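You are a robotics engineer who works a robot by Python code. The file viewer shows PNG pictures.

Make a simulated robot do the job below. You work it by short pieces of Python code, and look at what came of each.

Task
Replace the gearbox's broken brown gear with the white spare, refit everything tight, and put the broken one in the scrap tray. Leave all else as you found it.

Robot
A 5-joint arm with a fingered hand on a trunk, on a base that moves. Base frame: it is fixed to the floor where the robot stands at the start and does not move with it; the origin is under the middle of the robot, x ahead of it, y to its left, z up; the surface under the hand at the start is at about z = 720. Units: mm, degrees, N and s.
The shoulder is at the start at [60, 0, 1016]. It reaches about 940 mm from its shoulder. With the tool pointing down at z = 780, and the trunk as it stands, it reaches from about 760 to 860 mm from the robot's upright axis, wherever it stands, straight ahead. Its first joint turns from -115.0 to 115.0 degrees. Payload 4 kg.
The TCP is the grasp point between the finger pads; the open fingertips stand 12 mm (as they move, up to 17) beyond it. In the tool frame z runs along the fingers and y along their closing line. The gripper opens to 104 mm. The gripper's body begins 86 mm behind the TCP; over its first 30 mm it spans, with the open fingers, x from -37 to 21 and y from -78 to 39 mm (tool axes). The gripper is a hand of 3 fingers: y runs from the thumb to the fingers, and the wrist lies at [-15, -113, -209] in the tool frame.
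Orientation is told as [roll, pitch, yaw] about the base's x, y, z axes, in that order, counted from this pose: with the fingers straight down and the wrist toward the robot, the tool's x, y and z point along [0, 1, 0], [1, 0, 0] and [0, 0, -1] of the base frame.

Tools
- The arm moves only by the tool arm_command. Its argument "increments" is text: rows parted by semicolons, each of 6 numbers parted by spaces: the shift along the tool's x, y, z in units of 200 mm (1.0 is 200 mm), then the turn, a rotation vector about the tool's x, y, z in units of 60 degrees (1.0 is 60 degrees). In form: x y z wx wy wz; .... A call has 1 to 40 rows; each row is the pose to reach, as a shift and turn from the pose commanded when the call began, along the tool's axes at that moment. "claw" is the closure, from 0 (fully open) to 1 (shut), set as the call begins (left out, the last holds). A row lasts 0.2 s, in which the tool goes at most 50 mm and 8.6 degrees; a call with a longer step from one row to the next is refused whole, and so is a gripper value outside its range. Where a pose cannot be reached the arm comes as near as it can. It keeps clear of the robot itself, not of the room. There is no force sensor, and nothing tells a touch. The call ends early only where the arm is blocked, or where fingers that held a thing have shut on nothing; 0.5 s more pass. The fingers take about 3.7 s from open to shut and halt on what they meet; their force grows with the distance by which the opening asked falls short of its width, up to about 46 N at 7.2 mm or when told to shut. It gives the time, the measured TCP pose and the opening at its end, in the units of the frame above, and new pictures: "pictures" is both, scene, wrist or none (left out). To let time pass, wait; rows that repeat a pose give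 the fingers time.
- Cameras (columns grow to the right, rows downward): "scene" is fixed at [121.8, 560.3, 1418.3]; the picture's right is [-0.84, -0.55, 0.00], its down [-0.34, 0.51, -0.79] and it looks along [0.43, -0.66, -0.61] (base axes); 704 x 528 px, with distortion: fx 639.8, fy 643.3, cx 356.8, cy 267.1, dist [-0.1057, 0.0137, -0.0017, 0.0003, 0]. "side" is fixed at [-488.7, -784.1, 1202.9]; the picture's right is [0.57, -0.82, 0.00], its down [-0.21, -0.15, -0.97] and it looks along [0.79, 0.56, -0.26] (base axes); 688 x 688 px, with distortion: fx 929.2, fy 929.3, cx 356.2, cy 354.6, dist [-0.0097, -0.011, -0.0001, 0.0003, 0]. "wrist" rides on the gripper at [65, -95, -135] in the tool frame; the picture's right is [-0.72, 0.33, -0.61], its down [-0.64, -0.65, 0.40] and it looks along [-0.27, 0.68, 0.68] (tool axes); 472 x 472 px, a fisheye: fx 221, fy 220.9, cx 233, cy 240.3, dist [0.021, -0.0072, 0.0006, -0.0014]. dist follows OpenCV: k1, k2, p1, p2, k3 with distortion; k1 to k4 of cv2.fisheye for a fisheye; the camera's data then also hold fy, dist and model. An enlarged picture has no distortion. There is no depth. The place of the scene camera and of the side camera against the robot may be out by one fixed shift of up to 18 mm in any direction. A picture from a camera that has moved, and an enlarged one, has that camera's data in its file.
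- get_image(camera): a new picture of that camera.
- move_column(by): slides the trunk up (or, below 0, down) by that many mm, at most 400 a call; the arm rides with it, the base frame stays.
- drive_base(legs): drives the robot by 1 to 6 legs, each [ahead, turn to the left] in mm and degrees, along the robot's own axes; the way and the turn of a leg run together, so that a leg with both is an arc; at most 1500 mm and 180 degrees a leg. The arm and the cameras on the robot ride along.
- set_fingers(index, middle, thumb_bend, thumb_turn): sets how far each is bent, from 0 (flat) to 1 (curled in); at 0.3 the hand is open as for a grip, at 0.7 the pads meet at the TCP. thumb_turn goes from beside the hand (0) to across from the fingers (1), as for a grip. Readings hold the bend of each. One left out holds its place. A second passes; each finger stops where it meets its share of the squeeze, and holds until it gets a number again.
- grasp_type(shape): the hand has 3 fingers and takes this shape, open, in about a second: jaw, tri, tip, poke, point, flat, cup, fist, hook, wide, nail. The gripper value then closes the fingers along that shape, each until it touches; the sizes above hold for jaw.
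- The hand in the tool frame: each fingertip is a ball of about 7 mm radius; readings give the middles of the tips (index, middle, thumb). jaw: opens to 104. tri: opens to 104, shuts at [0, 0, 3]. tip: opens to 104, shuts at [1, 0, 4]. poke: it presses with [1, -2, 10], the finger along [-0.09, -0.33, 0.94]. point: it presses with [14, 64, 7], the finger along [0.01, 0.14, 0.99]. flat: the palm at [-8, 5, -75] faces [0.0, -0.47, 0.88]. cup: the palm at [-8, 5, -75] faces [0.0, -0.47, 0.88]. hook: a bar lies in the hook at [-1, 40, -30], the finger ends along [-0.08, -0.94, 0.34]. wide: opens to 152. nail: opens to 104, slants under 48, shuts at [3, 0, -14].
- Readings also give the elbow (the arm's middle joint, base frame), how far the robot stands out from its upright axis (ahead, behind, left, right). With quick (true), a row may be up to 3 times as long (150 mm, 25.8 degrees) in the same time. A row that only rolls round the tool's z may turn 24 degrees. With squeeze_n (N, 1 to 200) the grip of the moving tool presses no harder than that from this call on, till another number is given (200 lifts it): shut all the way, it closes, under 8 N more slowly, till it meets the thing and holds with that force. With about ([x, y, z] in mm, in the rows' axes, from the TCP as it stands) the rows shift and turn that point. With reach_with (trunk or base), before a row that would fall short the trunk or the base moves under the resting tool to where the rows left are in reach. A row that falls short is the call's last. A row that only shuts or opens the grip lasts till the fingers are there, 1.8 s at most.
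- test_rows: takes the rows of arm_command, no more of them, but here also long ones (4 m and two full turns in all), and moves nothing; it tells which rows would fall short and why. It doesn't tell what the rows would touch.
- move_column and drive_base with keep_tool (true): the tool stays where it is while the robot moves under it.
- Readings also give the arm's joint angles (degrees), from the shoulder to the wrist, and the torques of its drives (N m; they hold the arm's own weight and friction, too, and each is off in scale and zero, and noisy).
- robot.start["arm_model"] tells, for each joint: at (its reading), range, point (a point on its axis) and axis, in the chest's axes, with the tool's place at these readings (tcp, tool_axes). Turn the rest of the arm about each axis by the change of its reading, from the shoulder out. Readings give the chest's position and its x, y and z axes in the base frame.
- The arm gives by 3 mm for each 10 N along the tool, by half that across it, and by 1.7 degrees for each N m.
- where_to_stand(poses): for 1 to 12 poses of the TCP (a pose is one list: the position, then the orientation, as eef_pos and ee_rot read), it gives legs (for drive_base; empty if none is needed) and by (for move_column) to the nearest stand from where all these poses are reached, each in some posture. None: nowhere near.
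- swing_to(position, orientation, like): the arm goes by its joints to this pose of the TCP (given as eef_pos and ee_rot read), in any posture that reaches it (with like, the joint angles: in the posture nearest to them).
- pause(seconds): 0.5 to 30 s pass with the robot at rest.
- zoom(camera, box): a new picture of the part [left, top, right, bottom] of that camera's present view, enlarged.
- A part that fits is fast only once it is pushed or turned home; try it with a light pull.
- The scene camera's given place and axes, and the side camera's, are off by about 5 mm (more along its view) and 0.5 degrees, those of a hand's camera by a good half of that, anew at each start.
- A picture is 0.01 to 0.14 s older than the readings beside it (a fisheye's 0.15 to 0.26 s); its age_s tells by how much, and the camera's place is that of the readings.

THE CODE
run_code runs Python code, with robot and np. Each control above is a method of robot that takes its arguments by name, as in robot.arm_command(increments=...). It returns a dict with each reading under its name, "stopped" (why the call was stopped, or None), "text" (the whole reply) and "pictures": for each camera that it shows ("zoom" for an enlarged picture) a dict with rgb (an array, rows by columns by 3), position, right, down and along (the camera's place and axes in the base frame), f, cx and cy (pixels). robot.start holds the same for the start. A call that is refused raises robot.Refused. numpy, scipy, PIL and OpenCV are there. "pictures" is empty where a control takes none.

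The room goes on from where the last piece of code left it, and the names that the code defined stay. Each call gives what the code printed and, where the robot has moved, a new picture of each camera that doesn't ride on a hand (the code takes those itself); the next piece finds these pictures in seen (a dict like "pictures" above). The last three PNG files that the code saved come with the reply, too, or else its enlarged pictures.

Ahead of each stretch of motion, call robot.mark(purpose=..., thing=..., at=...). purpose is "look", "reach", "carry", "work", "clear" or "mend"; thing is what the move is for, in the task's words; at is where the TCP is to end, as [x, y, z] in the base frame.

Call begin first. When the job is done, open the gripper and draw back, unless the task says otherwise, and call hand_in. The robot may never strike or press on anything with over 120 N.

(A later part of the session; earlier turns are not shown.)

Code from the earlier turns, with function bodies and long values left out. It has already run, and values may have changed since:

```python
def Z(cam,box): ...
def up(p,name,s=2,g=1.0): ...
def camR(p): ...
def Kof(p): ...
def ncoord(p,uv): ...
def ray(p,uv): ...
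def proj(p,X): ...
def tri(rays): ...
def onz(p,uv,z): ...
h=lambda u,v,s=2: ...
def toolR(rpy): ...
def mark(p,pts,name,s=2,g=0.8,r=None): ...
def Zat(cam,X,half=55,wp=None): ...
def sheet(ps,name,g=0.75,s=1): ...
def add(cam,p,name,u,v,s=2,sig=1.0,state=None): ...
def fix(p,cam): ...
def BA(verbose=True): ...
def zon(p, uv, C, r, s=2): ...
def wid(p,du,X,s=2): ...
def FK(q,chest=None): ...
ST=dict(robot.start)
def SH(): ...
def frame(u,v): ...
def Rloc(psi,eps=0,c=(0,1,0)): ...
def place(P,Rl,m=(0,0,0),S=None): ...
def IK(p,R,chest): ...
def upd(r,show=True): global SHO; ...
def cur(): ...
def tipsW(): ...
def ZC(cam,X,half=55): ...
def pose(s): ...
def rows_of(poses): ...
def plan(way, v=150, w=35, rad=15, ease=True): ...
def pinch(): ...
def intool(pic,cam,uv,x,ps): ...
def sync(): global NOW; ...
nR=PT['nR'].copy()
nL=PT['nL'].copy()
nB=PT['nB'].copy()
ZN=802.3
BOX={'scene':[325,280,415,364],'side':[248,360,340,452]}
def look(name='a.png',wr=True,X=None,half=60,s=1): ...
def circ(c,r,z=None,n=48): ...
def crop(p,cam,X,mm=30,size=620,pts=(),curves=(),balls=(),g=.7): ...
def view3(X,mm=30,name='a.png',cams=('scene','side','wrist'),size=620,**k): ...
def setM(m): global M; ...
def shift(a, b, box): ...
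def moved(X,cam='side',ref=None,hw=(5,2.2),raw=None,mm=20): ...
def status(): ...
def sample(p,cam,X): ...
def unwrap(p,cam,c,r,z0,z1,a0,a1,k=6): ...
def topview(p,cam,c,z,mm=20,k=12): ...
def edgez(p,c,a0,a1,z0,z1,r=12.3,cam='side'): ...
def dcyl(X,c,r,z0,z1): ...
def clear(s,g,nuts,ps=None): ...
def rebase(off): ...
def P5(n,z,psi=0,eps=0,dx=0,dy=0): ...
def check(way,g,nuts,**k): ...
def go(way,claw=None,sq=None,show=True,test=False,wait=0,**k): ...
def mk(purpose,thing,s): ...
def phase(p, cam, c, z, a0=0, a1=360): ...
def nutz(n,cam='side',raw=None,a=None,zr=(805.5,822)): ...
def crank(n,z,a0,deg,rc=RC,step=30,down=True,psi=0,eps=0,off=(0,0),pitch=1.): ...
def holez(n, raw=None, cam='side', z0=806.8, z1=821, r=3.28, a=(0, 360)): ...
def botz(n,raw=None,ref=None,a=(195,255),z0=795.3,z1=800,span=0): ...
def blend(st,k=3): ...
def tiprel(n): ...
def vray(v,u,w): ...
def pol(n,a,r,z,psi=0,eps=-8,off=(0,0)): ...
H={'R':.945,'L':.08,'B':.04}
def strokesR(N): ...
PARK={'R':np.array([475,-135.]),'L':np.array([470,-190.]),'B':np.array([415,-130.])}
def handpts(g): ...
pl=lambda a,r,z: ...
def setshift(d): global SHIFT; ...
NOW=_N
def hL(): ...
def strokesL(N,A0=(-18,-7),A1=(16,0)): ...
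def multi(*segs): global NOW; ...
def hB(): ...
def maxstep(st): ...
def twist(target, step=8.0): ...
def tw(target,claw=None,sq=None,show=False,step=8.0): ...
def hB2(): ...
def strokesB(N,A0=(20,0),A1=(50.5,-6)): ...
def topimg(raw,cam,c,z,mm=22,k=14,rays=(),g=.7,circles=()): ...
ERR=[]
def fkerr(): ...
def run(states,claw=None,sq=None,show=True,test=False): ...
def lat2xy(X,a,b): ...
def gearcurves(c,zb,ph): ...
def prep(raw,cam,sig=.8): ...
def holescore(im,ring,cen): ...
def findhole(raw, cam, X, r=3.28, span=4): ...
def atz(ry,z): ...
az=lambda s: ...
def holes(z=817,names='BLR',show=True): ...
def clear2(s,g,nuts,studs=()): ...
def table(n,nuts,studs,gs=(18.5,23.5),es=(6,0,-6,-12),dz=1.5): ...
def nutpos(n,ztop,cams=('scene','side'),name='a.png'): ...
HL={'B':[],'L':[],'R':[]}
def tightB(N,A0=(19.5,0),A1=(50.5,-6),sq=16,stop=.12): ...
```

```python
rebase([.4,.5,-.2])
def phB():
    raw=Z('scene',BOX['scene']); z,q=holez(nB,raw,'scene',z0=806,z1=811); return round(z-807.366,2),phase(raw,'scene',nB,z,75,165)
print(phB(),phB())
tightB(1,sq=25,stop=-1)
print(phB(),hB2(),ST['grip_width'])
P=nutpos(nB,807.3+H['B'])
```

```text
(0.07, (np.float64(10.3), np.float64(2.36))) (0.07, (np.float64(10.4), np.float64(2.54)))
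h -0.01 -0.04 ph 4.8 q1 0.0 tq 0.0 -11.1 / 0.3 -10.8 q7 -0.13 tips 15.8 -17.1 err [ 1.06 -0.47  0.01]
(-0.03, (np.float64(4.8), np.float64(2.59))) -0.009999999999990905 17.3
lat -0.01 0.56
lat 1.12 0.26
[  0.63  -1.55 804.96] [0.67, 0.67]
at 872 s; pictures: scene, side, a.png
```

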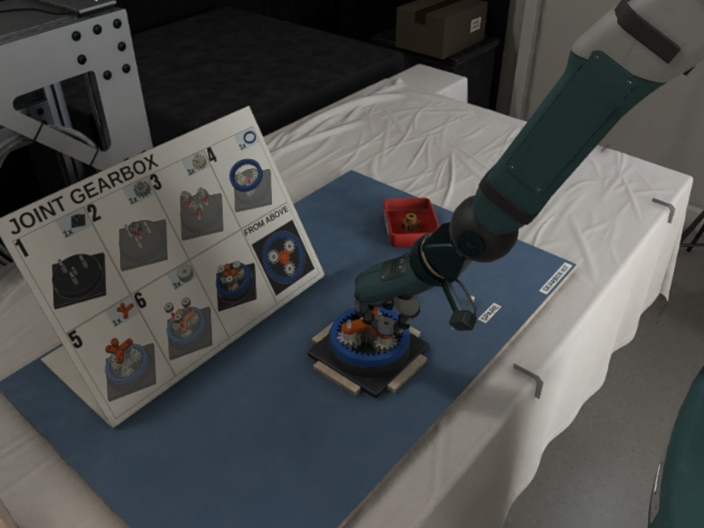

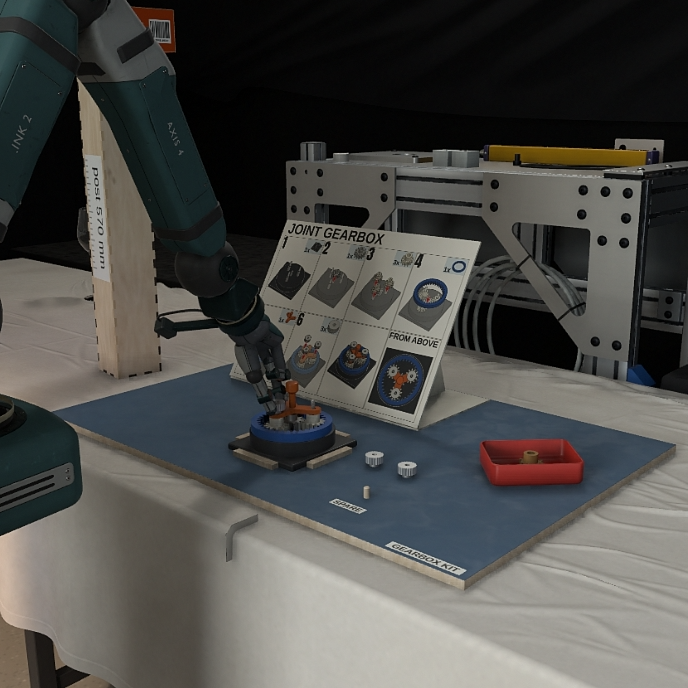

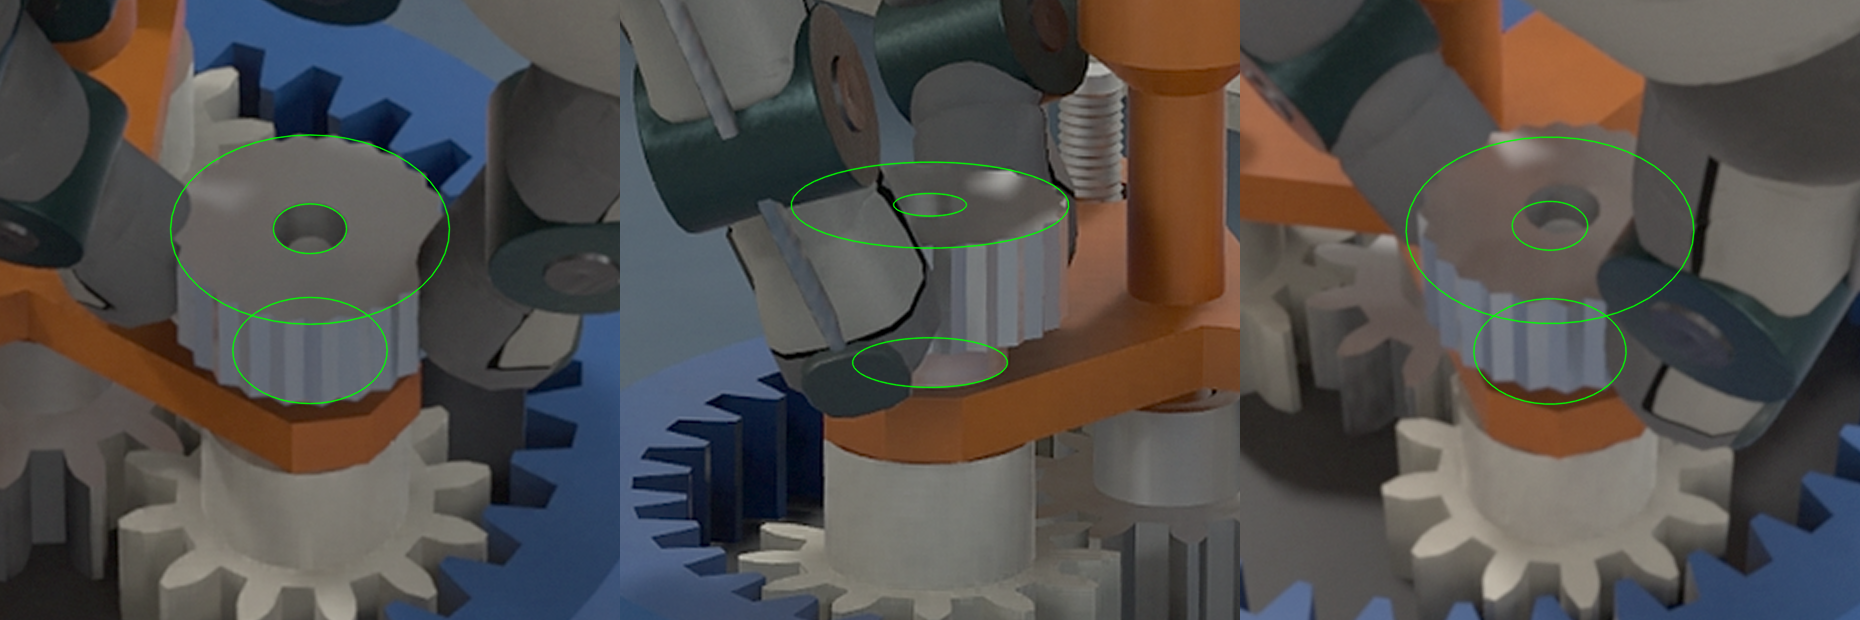

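```python
H['B']=0
tw(P5(nB,ZN+.4,41,-2),claw=.72)
tw(P5(nB,ZN+.2,19.5,0),claw=1,sq=25,step=5,show=True)
print(phB(),hB2(),ST['grip_width'])
P=nutpos(nB,807.3+H['B'])
```

```text
t 877.3 stop None err [ 0.86 -0.37  0.32] [0.07 0.03 0.34] w 16.6 pinch [432.37  -1.97 803.03] tips [-0.4, 15.6, 3.7] [-0.4, -18.3, 3.1] tq [-0.15, -12.29, -5.98, -0.84, -0.09]
   fk [ 0.3  -0.16  0.81]
(-0.09, (np.float64(11.0), np.float64(2.52))) -0.05999999999994543 16.6
lat -0.01 0.59
lat 3.21 0.22
[  1.55  -1.92 806.41] [1.08, 1.08]
at 877 s; pictures: scene, side, a.png
```

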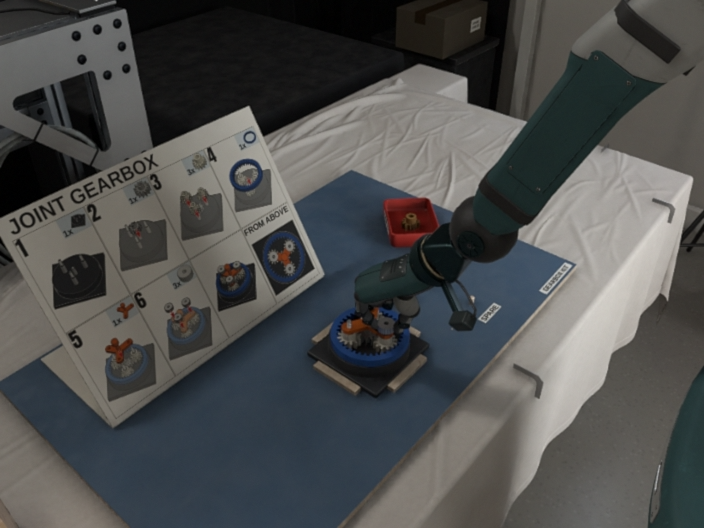

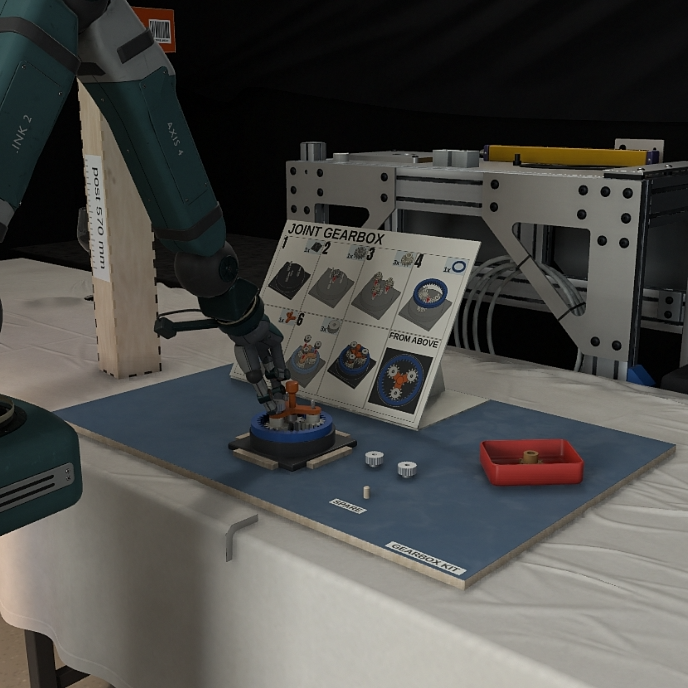

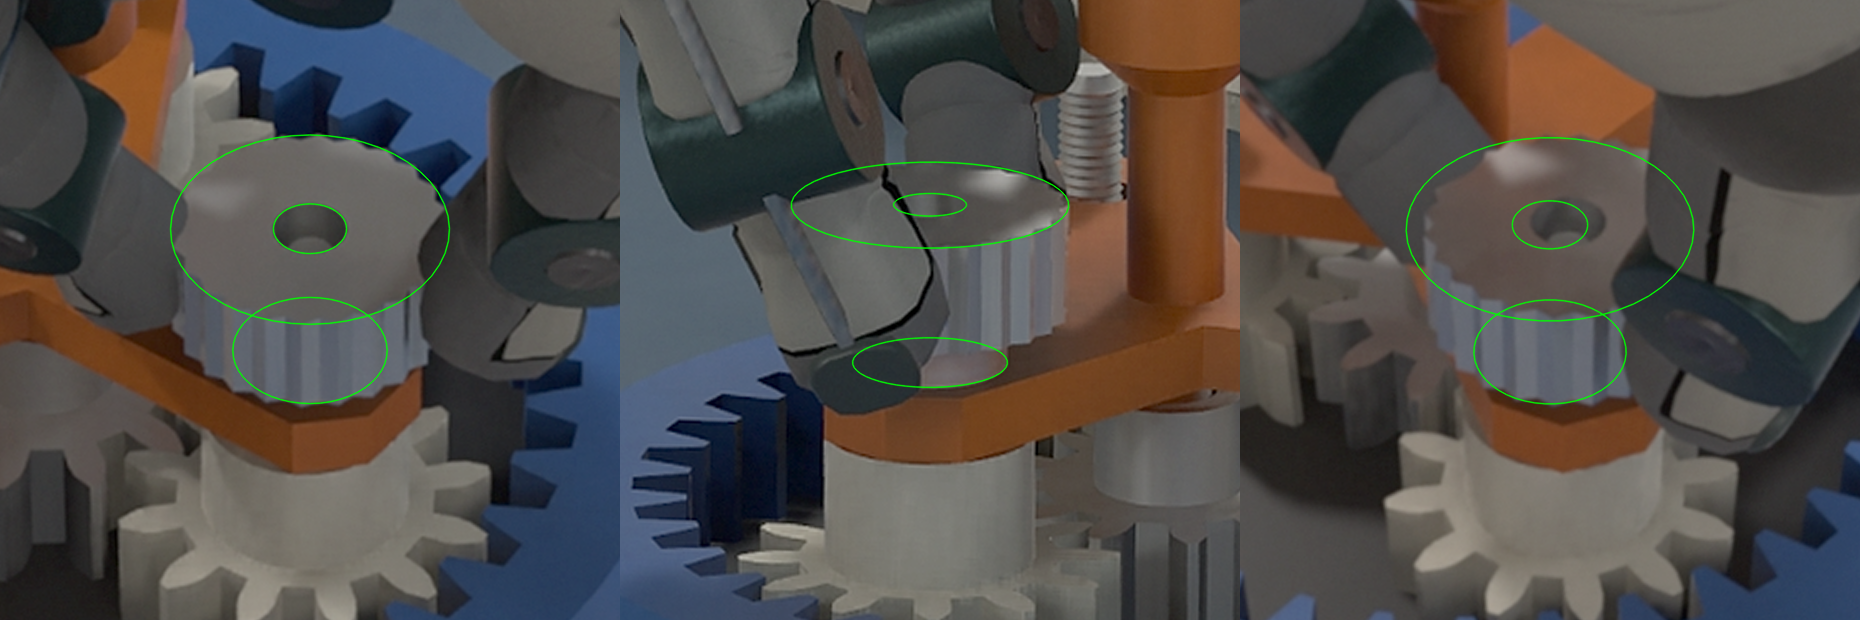

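```python
tw(P5(nB,ZN+.3,41,-2),claw=.72)
tw(P5(nB,ZN+.1,19.5,0),claw=1,sq=25,step=5,show=True)
print(phB(),hB2(),ST['grip_width'])
P=nutpos(nB,807.3+H['B'])
```

```text
t 882.7 stop None err [-0.14  3.03 -0.78] [0.13 0.15 0.24] w 16.9 pinch [430.27   2.68 801.41] tips [2.0, 13.9, 4.2] [0.4, -17.8, 2.6] tq [4.34, -13.29, -6.17, -0.94, -0.36]
   fk [ 0.04  3.21 -1.04]
(-0.1, (np.float64(10.6), np.float64(2.73))) -0.09999999999990905 16.9
lat 0.02 0.55
lat 3.66 0.31
[  1.74  -2.23 806.26] [1.21, 1.21]
at 883 s; pictures: scene, side, a.png
```

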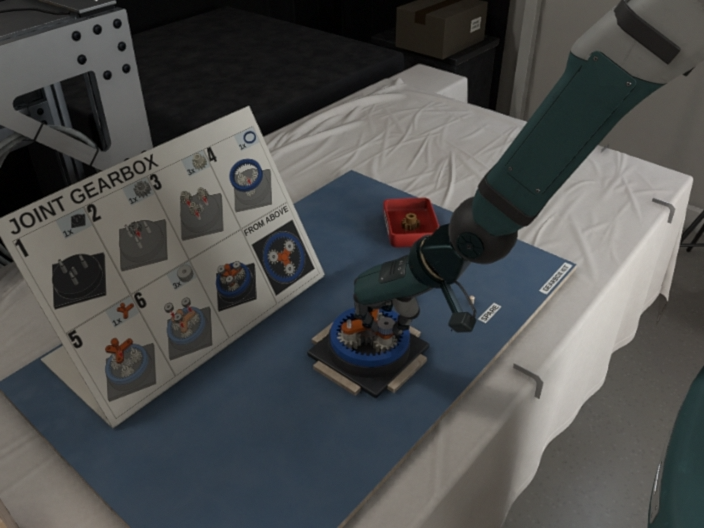

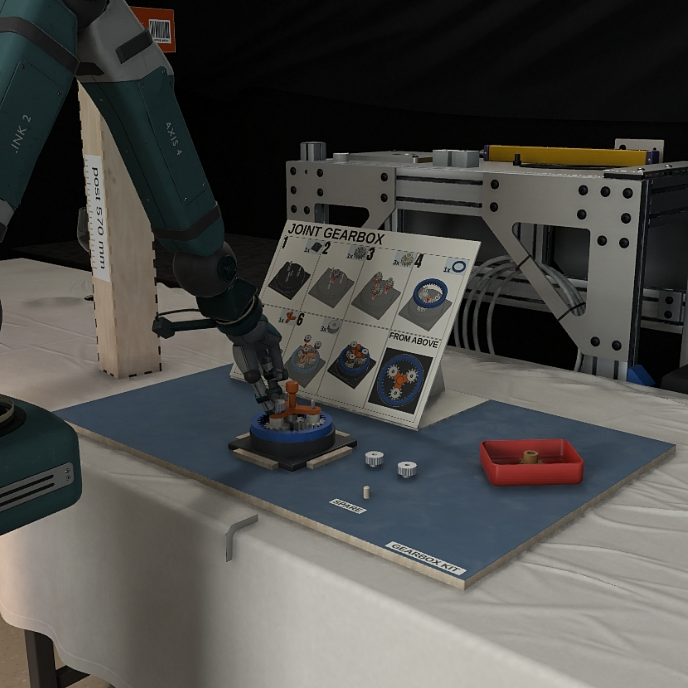

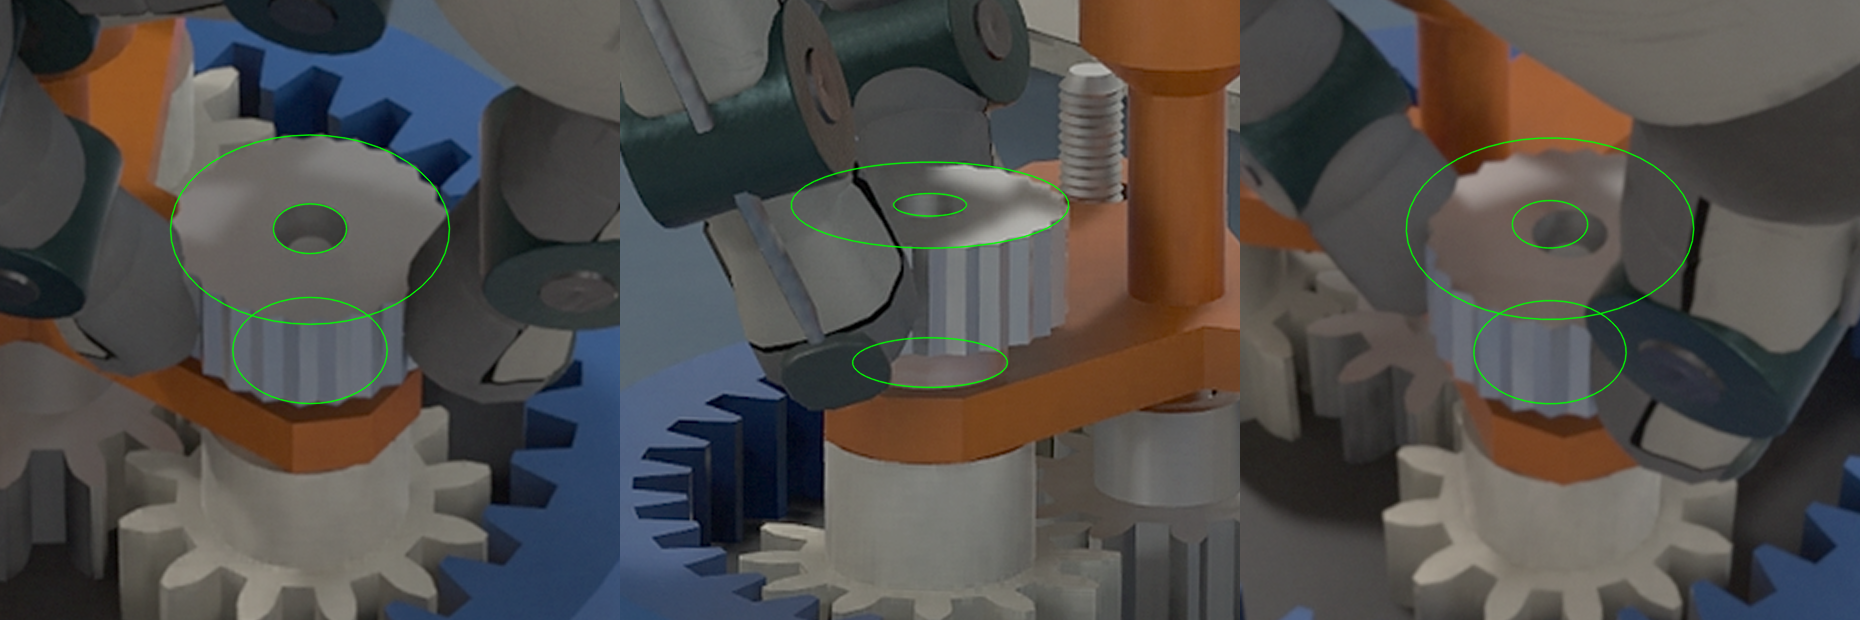

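```python
rs={c:ZC(c,[470,-165,745],55) for c in('scene','side')}
rr=[findhole(rs[c],c,[469.5,-190.2,746.7],3.28,3) for c in('scene','side')]; print(tri([r[0] for r in rr]),[r[1] for r in rr])
pl=PARK['L']
print([clear2(P5(nL,z,5),18.5,(nB,),(nR,)) for z in(850,840,830,820,815,810,805)])
print([clear2(P5(nL,z,0),18.5,(nB,),(nR,)) for z in(850,840,830,820,815,810,805)])
print([clear2(P5(nL,z,-5),18.5,(nB,),(nR,)) for z in(850,840,830,820,815,810,805)])
way=[P5(nB,815,27,dx=-2,dy=2),P5(nB,853,28,dx=-5,dy=2),P5(pl,835,5,dy=25),P5(pl,780,0),P5(pl,752,0)]
check(way,23.5,[nB])
print([clear(s,23.5,[nB]) for s in plan(way,v=130,w=40,rad=15)])
```

```text
(array([ 469.36, -189.26,  745.23]), [1.44, 1.44]) [np.float64(0.09), np.float64(0.83)]
[(np.float64(18.3), 'knob'), (np.float64(11.0), 'knob'), (np.float64(6.1), 'knob'), (np.float64(5.7), 'knob'), (np.float64(5.7), 'knob'), (np.float64(4.7), 'knob'), (np.float64(4.7), 'knob')]
[(np.float64(19.7), 'knob'), (np.float64(12.3), 'knob'), (np.float64(7.8), 'knob'), (np.float64(7.4), 'knob'), (np.float64(7.2), 'knob'), (np.float64(5.9), 'knob'), (np.float64(5.5), 'knob')]
[(np.float64(20.9), 'knob'), (np.float64(13.7), 'knob'), (np.float64(9.4), 'knob'), (np.float64(9.2), 'knob'), (np.float64(8.1), 'knob'), (np.float64(7.1), 'knob'), (np.float64(6.5), 'knob')]
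2k 2k 3k 3k 3k 3k 4k 5k 6k 12k 18k 18k 17k 18k 22k 28k 36k 45k 55k 61a 68a 76a 81r 86r 91r 96r 97m 93m 87m 79m 70m 62m 54m 47m 40m 33m 26m 21m 16m 12m
[(np.float64(2.4), 'knob'), (np.float64(2.8), 'knob'), (np.float64(3.2), 'knob'), (np.float64(5.2), 'knob'), (np.float64(14.9), 'knob'), (np.float64(17.5), 'knob'), (np.float64(18.4), 'knob'), (np.float64(31.3), 'knob'), (np.float64(48.1), 'knob'), (np.float64(63.6), 'arm'), (np.float64(78.2), 'ring'), (np.float64(87.8), 'ring'), (np.float64(97.3), 'mat'), (np.float64(90.7), 'mat'), (np.float64(74.6), 'mat'), (np.float64(58.7), 'mat'), (np.float64(44.2), 'mat'), (np.float64(30.7), 'mat'), (np.float64(19.8), 'mat'), (np.float64(12.4), 'mat')]
at 883 s; pictures: 1048_zoom.png, 1049_zoom.png
```

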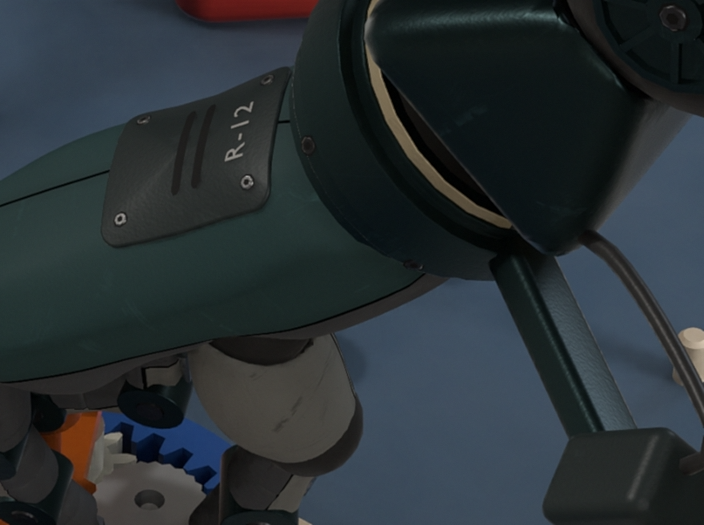

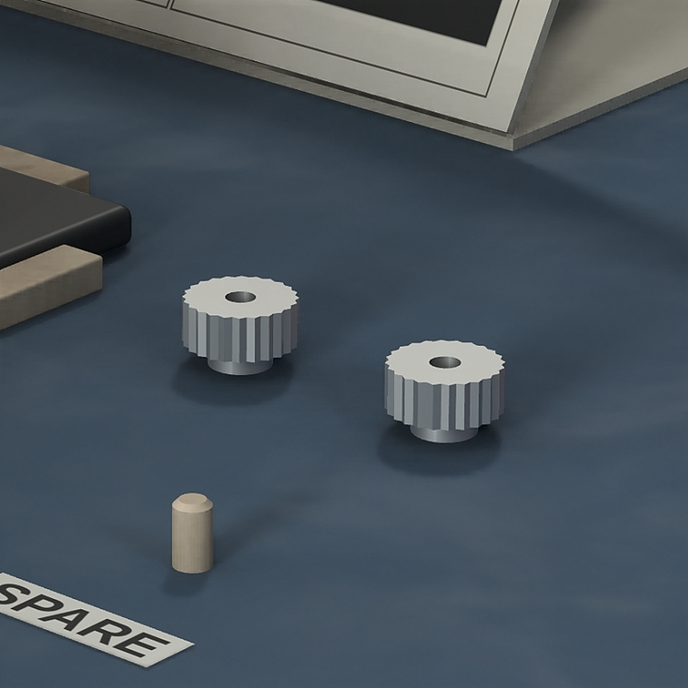

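```python
pl=np.array([470.0,-189.8,746.65]); PARK['L']=pl
way=[P5(nB,815,27,dx=-2,dy=2),P5(nB,853,28,dx=-5,dy=2),P5(pl,835,5,dy=25),P5(pl,780,0),P5(pl,752,0)]
mk('clear','thumb nut',NOW); run(np.array([NOW]),claw=.72)
print(phB(),hB2())
mk('reach','thumb nut',P5(pl,742,0))
go(way,v=125,w=36,rad=15)
X=np.array([pl[0],pl[1],748.]); t=tipsW()
vs=view3(X,36,'a.png',balls=[t[0],t[2]],curves=[circ(pl,12.5)])
print(phB(),hB2(),holez(nB)); 
vs=view3([*nB[:2],798],24,'b.png',cams=('scene','side'),size=800)
```

```text
t 884.0 stop None err [0.96 0.43 0.32] [ 0.11 -0.07 -0.06] w 32.3 pinch [433.74  -0.72 803.29] tips [-1.2, 21.7, 4.2] [0.2, -21.7, 1.9] tq [0.05, -11.6, -5.07, -0.6, -0.15]
   fk [1.15 0.65 1.96]
(-0.01, (np.float64(10.8), np.float64(2.51))) -0.03999999999996362
t 888.7 stop None err [0.56 0.21 0.3 ] [-0.13 -0.06  0.3 ] w 31.9 pinch [ 470.32 -190.47  752.65] tips [-1.2, 21.7, 4.2] [0.2, -21.7, 1.9] tq [0.25, -14.75, -5.41, -0.65, -0.17]
   fk [1.08 0.39 1.16]
(-0.02, (np.float64(10.7), np.float64(2.25))) -0.01999999999998181 (807.221, 0.93)
at 889 s; pictures: scene, side, a.png, b.png
```

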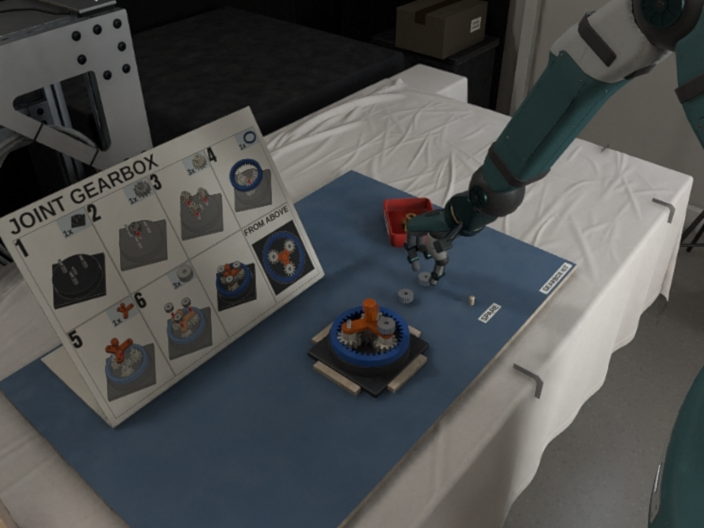

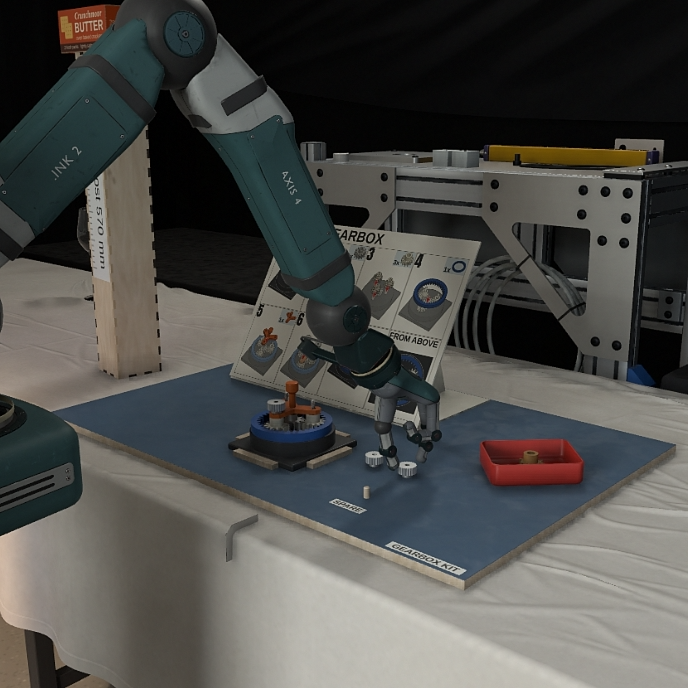

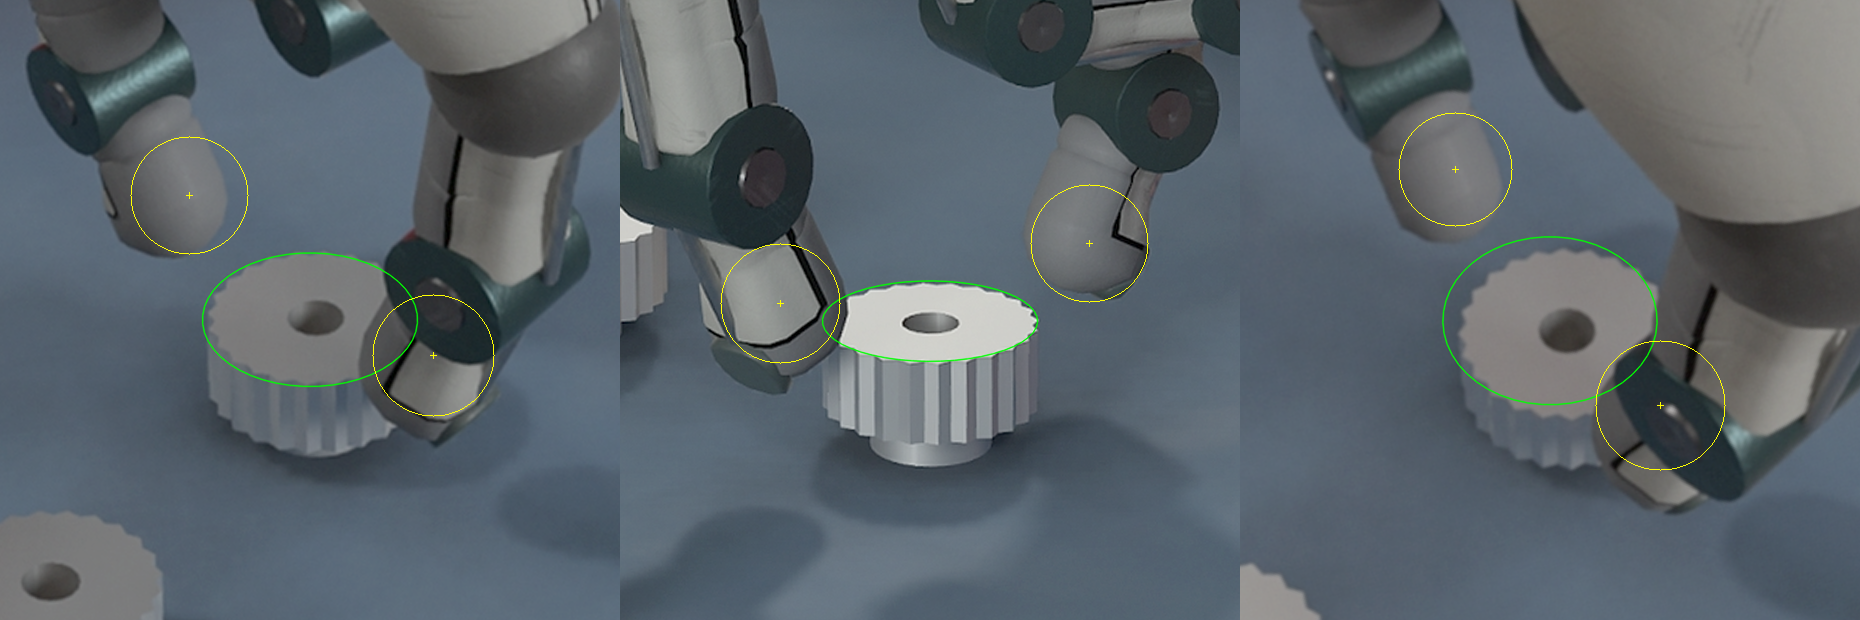

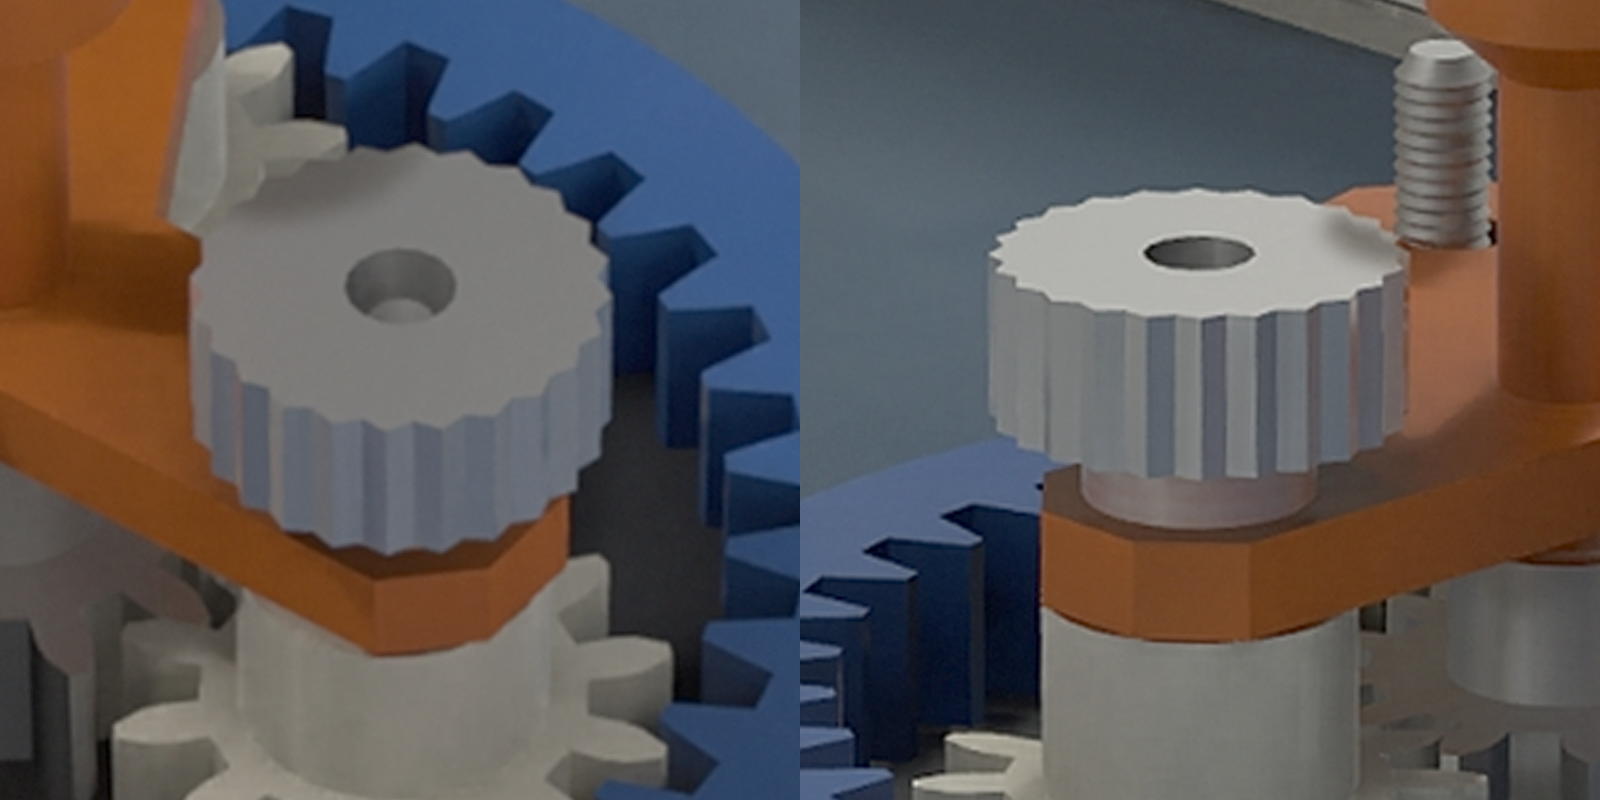

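```python
print(lat2xy(pl,-2.2,.7),lat2xy(pl,.7,0))
rebase([.7,.4,0]); pl=np.array([469.4,-190.15,746.65]); PARK['L']=pl
go([P5(pl,742.0,0)],v=30)
run(np.array([NOW]),claw=1,sq=10)
X=np.array([pl[0],pl[1],745.])
vs=view3(X,32,'a.png',curves=[circ(pl,12.5)])
```

```text
[2.18 0.54] [-0.6  -0.37]
t 889.6 stop None err [-0.84 -0.24  1.  ] [-0.22 -0.02  0.26] w 31.9 pinch [ 468.31 -191.28  743.35] tips [-1.2, 21.7, 4.2] [0.2, -21.7, 1.9] tq [0.31, -15.11, -5.2, -0.63, -0.17]
   fk [ 0.25 -0.83  2.26]
t 890.9 stop None err [-1.04 -0.24  0.9 ] [-0.22 -0.02  0.26] w 22.4 pinch [ 467.46 -190.37  743.1 ] tips [-0.1, 16.2, 4.1] [0.3, -18.1, 2.3] tq [0.07, -15.35, -5.21, -0.54, -0.14]
   fk [ 0.15 -0.83  2.26]
at 891 s; pictures: scene, side, a.png
```

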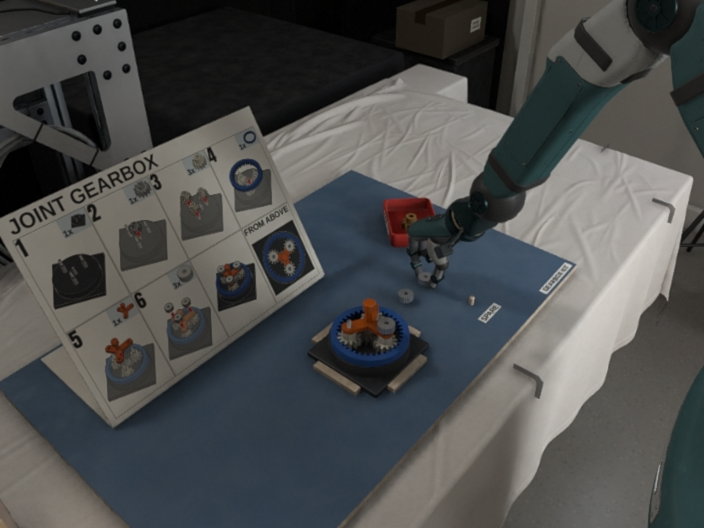

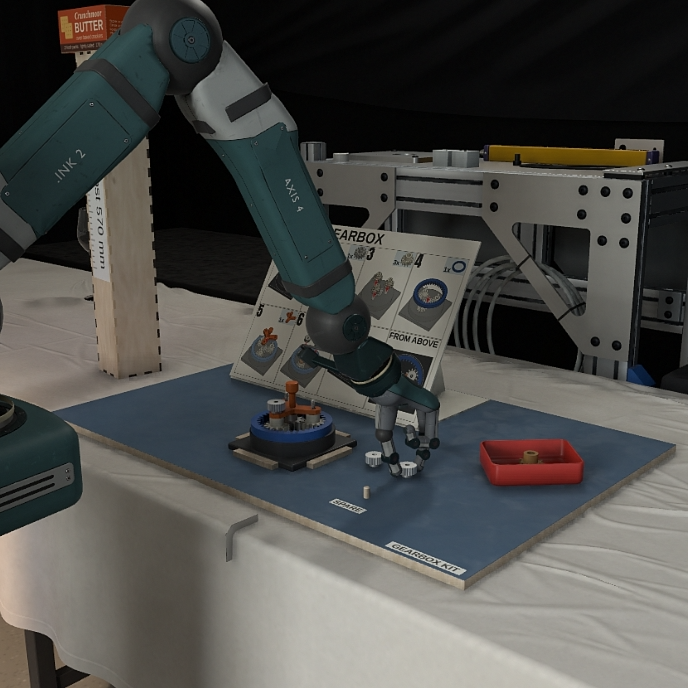

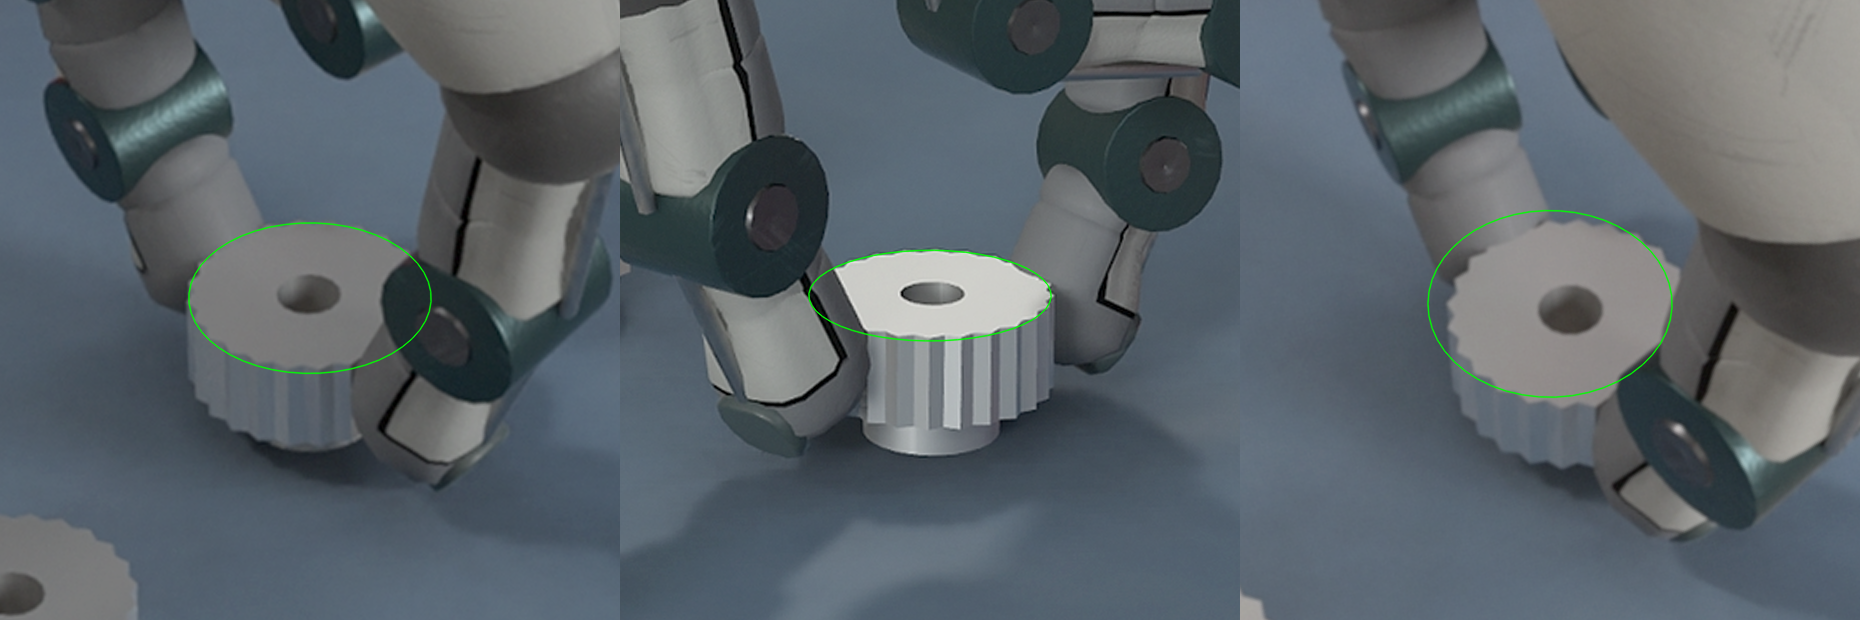

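```python
way=[P5(pl,835,0,dy=10),P5(nL,858,0,dy=-70),P5(nL,856,0,dy=2),P5(nL,828,0),P5(nL,818,0)]
check(way,18,[nB])
print(np.round(plan(way,v=125,rad=20)[:,:3]))
mk('carry','thumb nut',P5(nL,805.5,0))
go(way,v=125,rad=20)
P=nutpos(nL,822.7)
```

```text
5m 9m 13m 18m 24m 31m 38m 46m 54m 62m 71m 81m 90m 96m 99m 100r 94r 88r 82r 78a 72a 66k 57k 49k 42k 34k 28k 24k 22k 21k 21k 21k 21k 18k 13k 10k 8k 8k 7k 7k
[[ 469. -189.  749.]
 [ 469. -188.  761.]
 [ 469. -187.  775.]
 [ 469. -185.  792.]
 [ 469. -183.  811.]
 [ 470. -175.  831.]
 [ 471. -155.  839.]
 [ 473. -131.  844.]
 [ 475. -107.  848.]
 [ 477.  -84.  852.]
 [ 479.  -60.  856.]
 [ 480.  -37.  857.]
 [ 480.  -16.  857.]
 [ 480.    4.  856.]
 [ 480.   19.  851.]
 [ 480.   21.  837.]
 [ 480.   20.  825.]
 [ 480.   20.  818.]]
t 894.9 stop None err [-1.42  0.1  -1.6 ] [-0.1  -0.    0.24] w 22.0 pinch [477.14  20.68 816.55] tips [0.9, 15.2, 4.2] [0.3, -18.1, 2.3] tq [0.05, -13.68, -6.04, -0.62, -0.12]
   fk [-0.59 -0.35 -0.01]
lat 0.56 0.6
lat -2.10 0.53
[ -1.61   1.34 821.05] [0.06, 0.06]
at 895 s; pictures: scene, side, a.png
```

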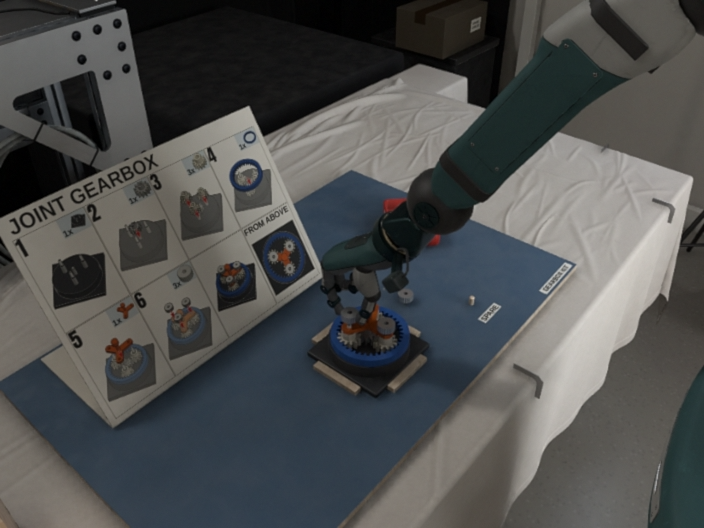

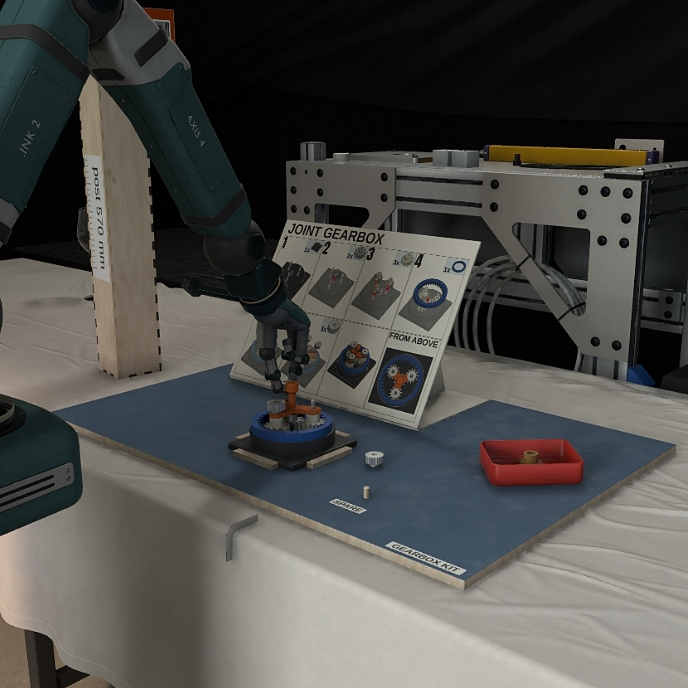

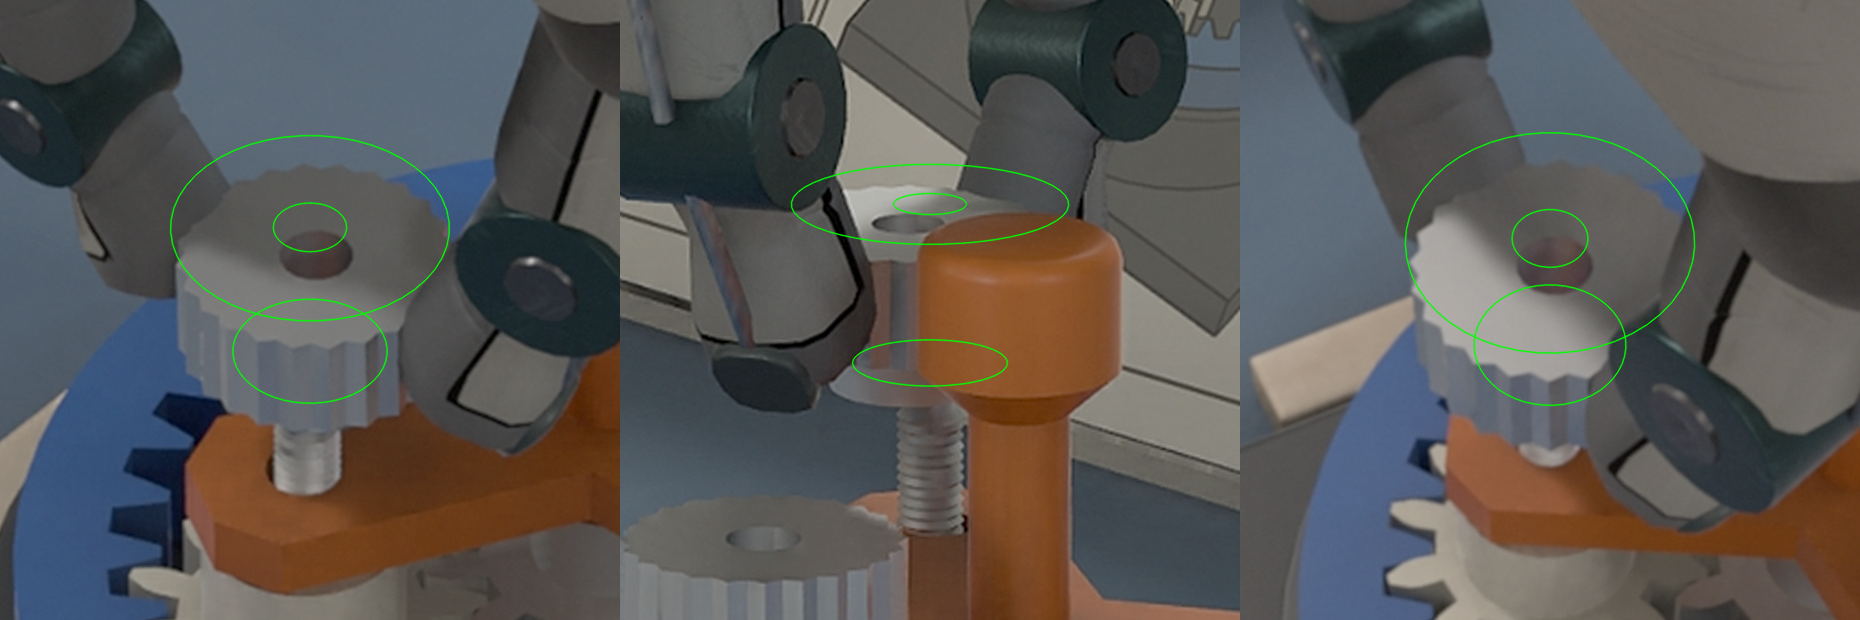

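```python
d=lat2xy(nL,.8,-2.0); print(d)
rebase([d[0],d[1],-1.2]); print(NOW)
z=NOW[2]
run(np.array([P5(nL,z,0,dx=-.6,dy=.4),P5(nL,z-.2),P5(nL,z-1.2),P5(nL,z-3),P5(nL,z-5)]))
P=nutpos(nL,816.)
```

```text
[-1.75  1.14]
[478.16  21.54 816.8    0.     0.  ]
t 896.4 stop None err [ 1.78 -1.4   0.5 ] [-0.2  -0.    0.14] w 22.0 pinch [480.34  19.17 812.45] tips [0.9, 15.2, 4.2] [0.3, -18.1, 2.3] tq [-0.01, -13.96, -5.92, -0.68, -0.11]
   fk [ 3.1  -2.26  2.68]
lat -0.22 0.64
lat 1.82 0.23
[  1.11  -0.94 817.4 ] [0.58, 0.58]
at 896 s; pictures: scene, side, a.png
```

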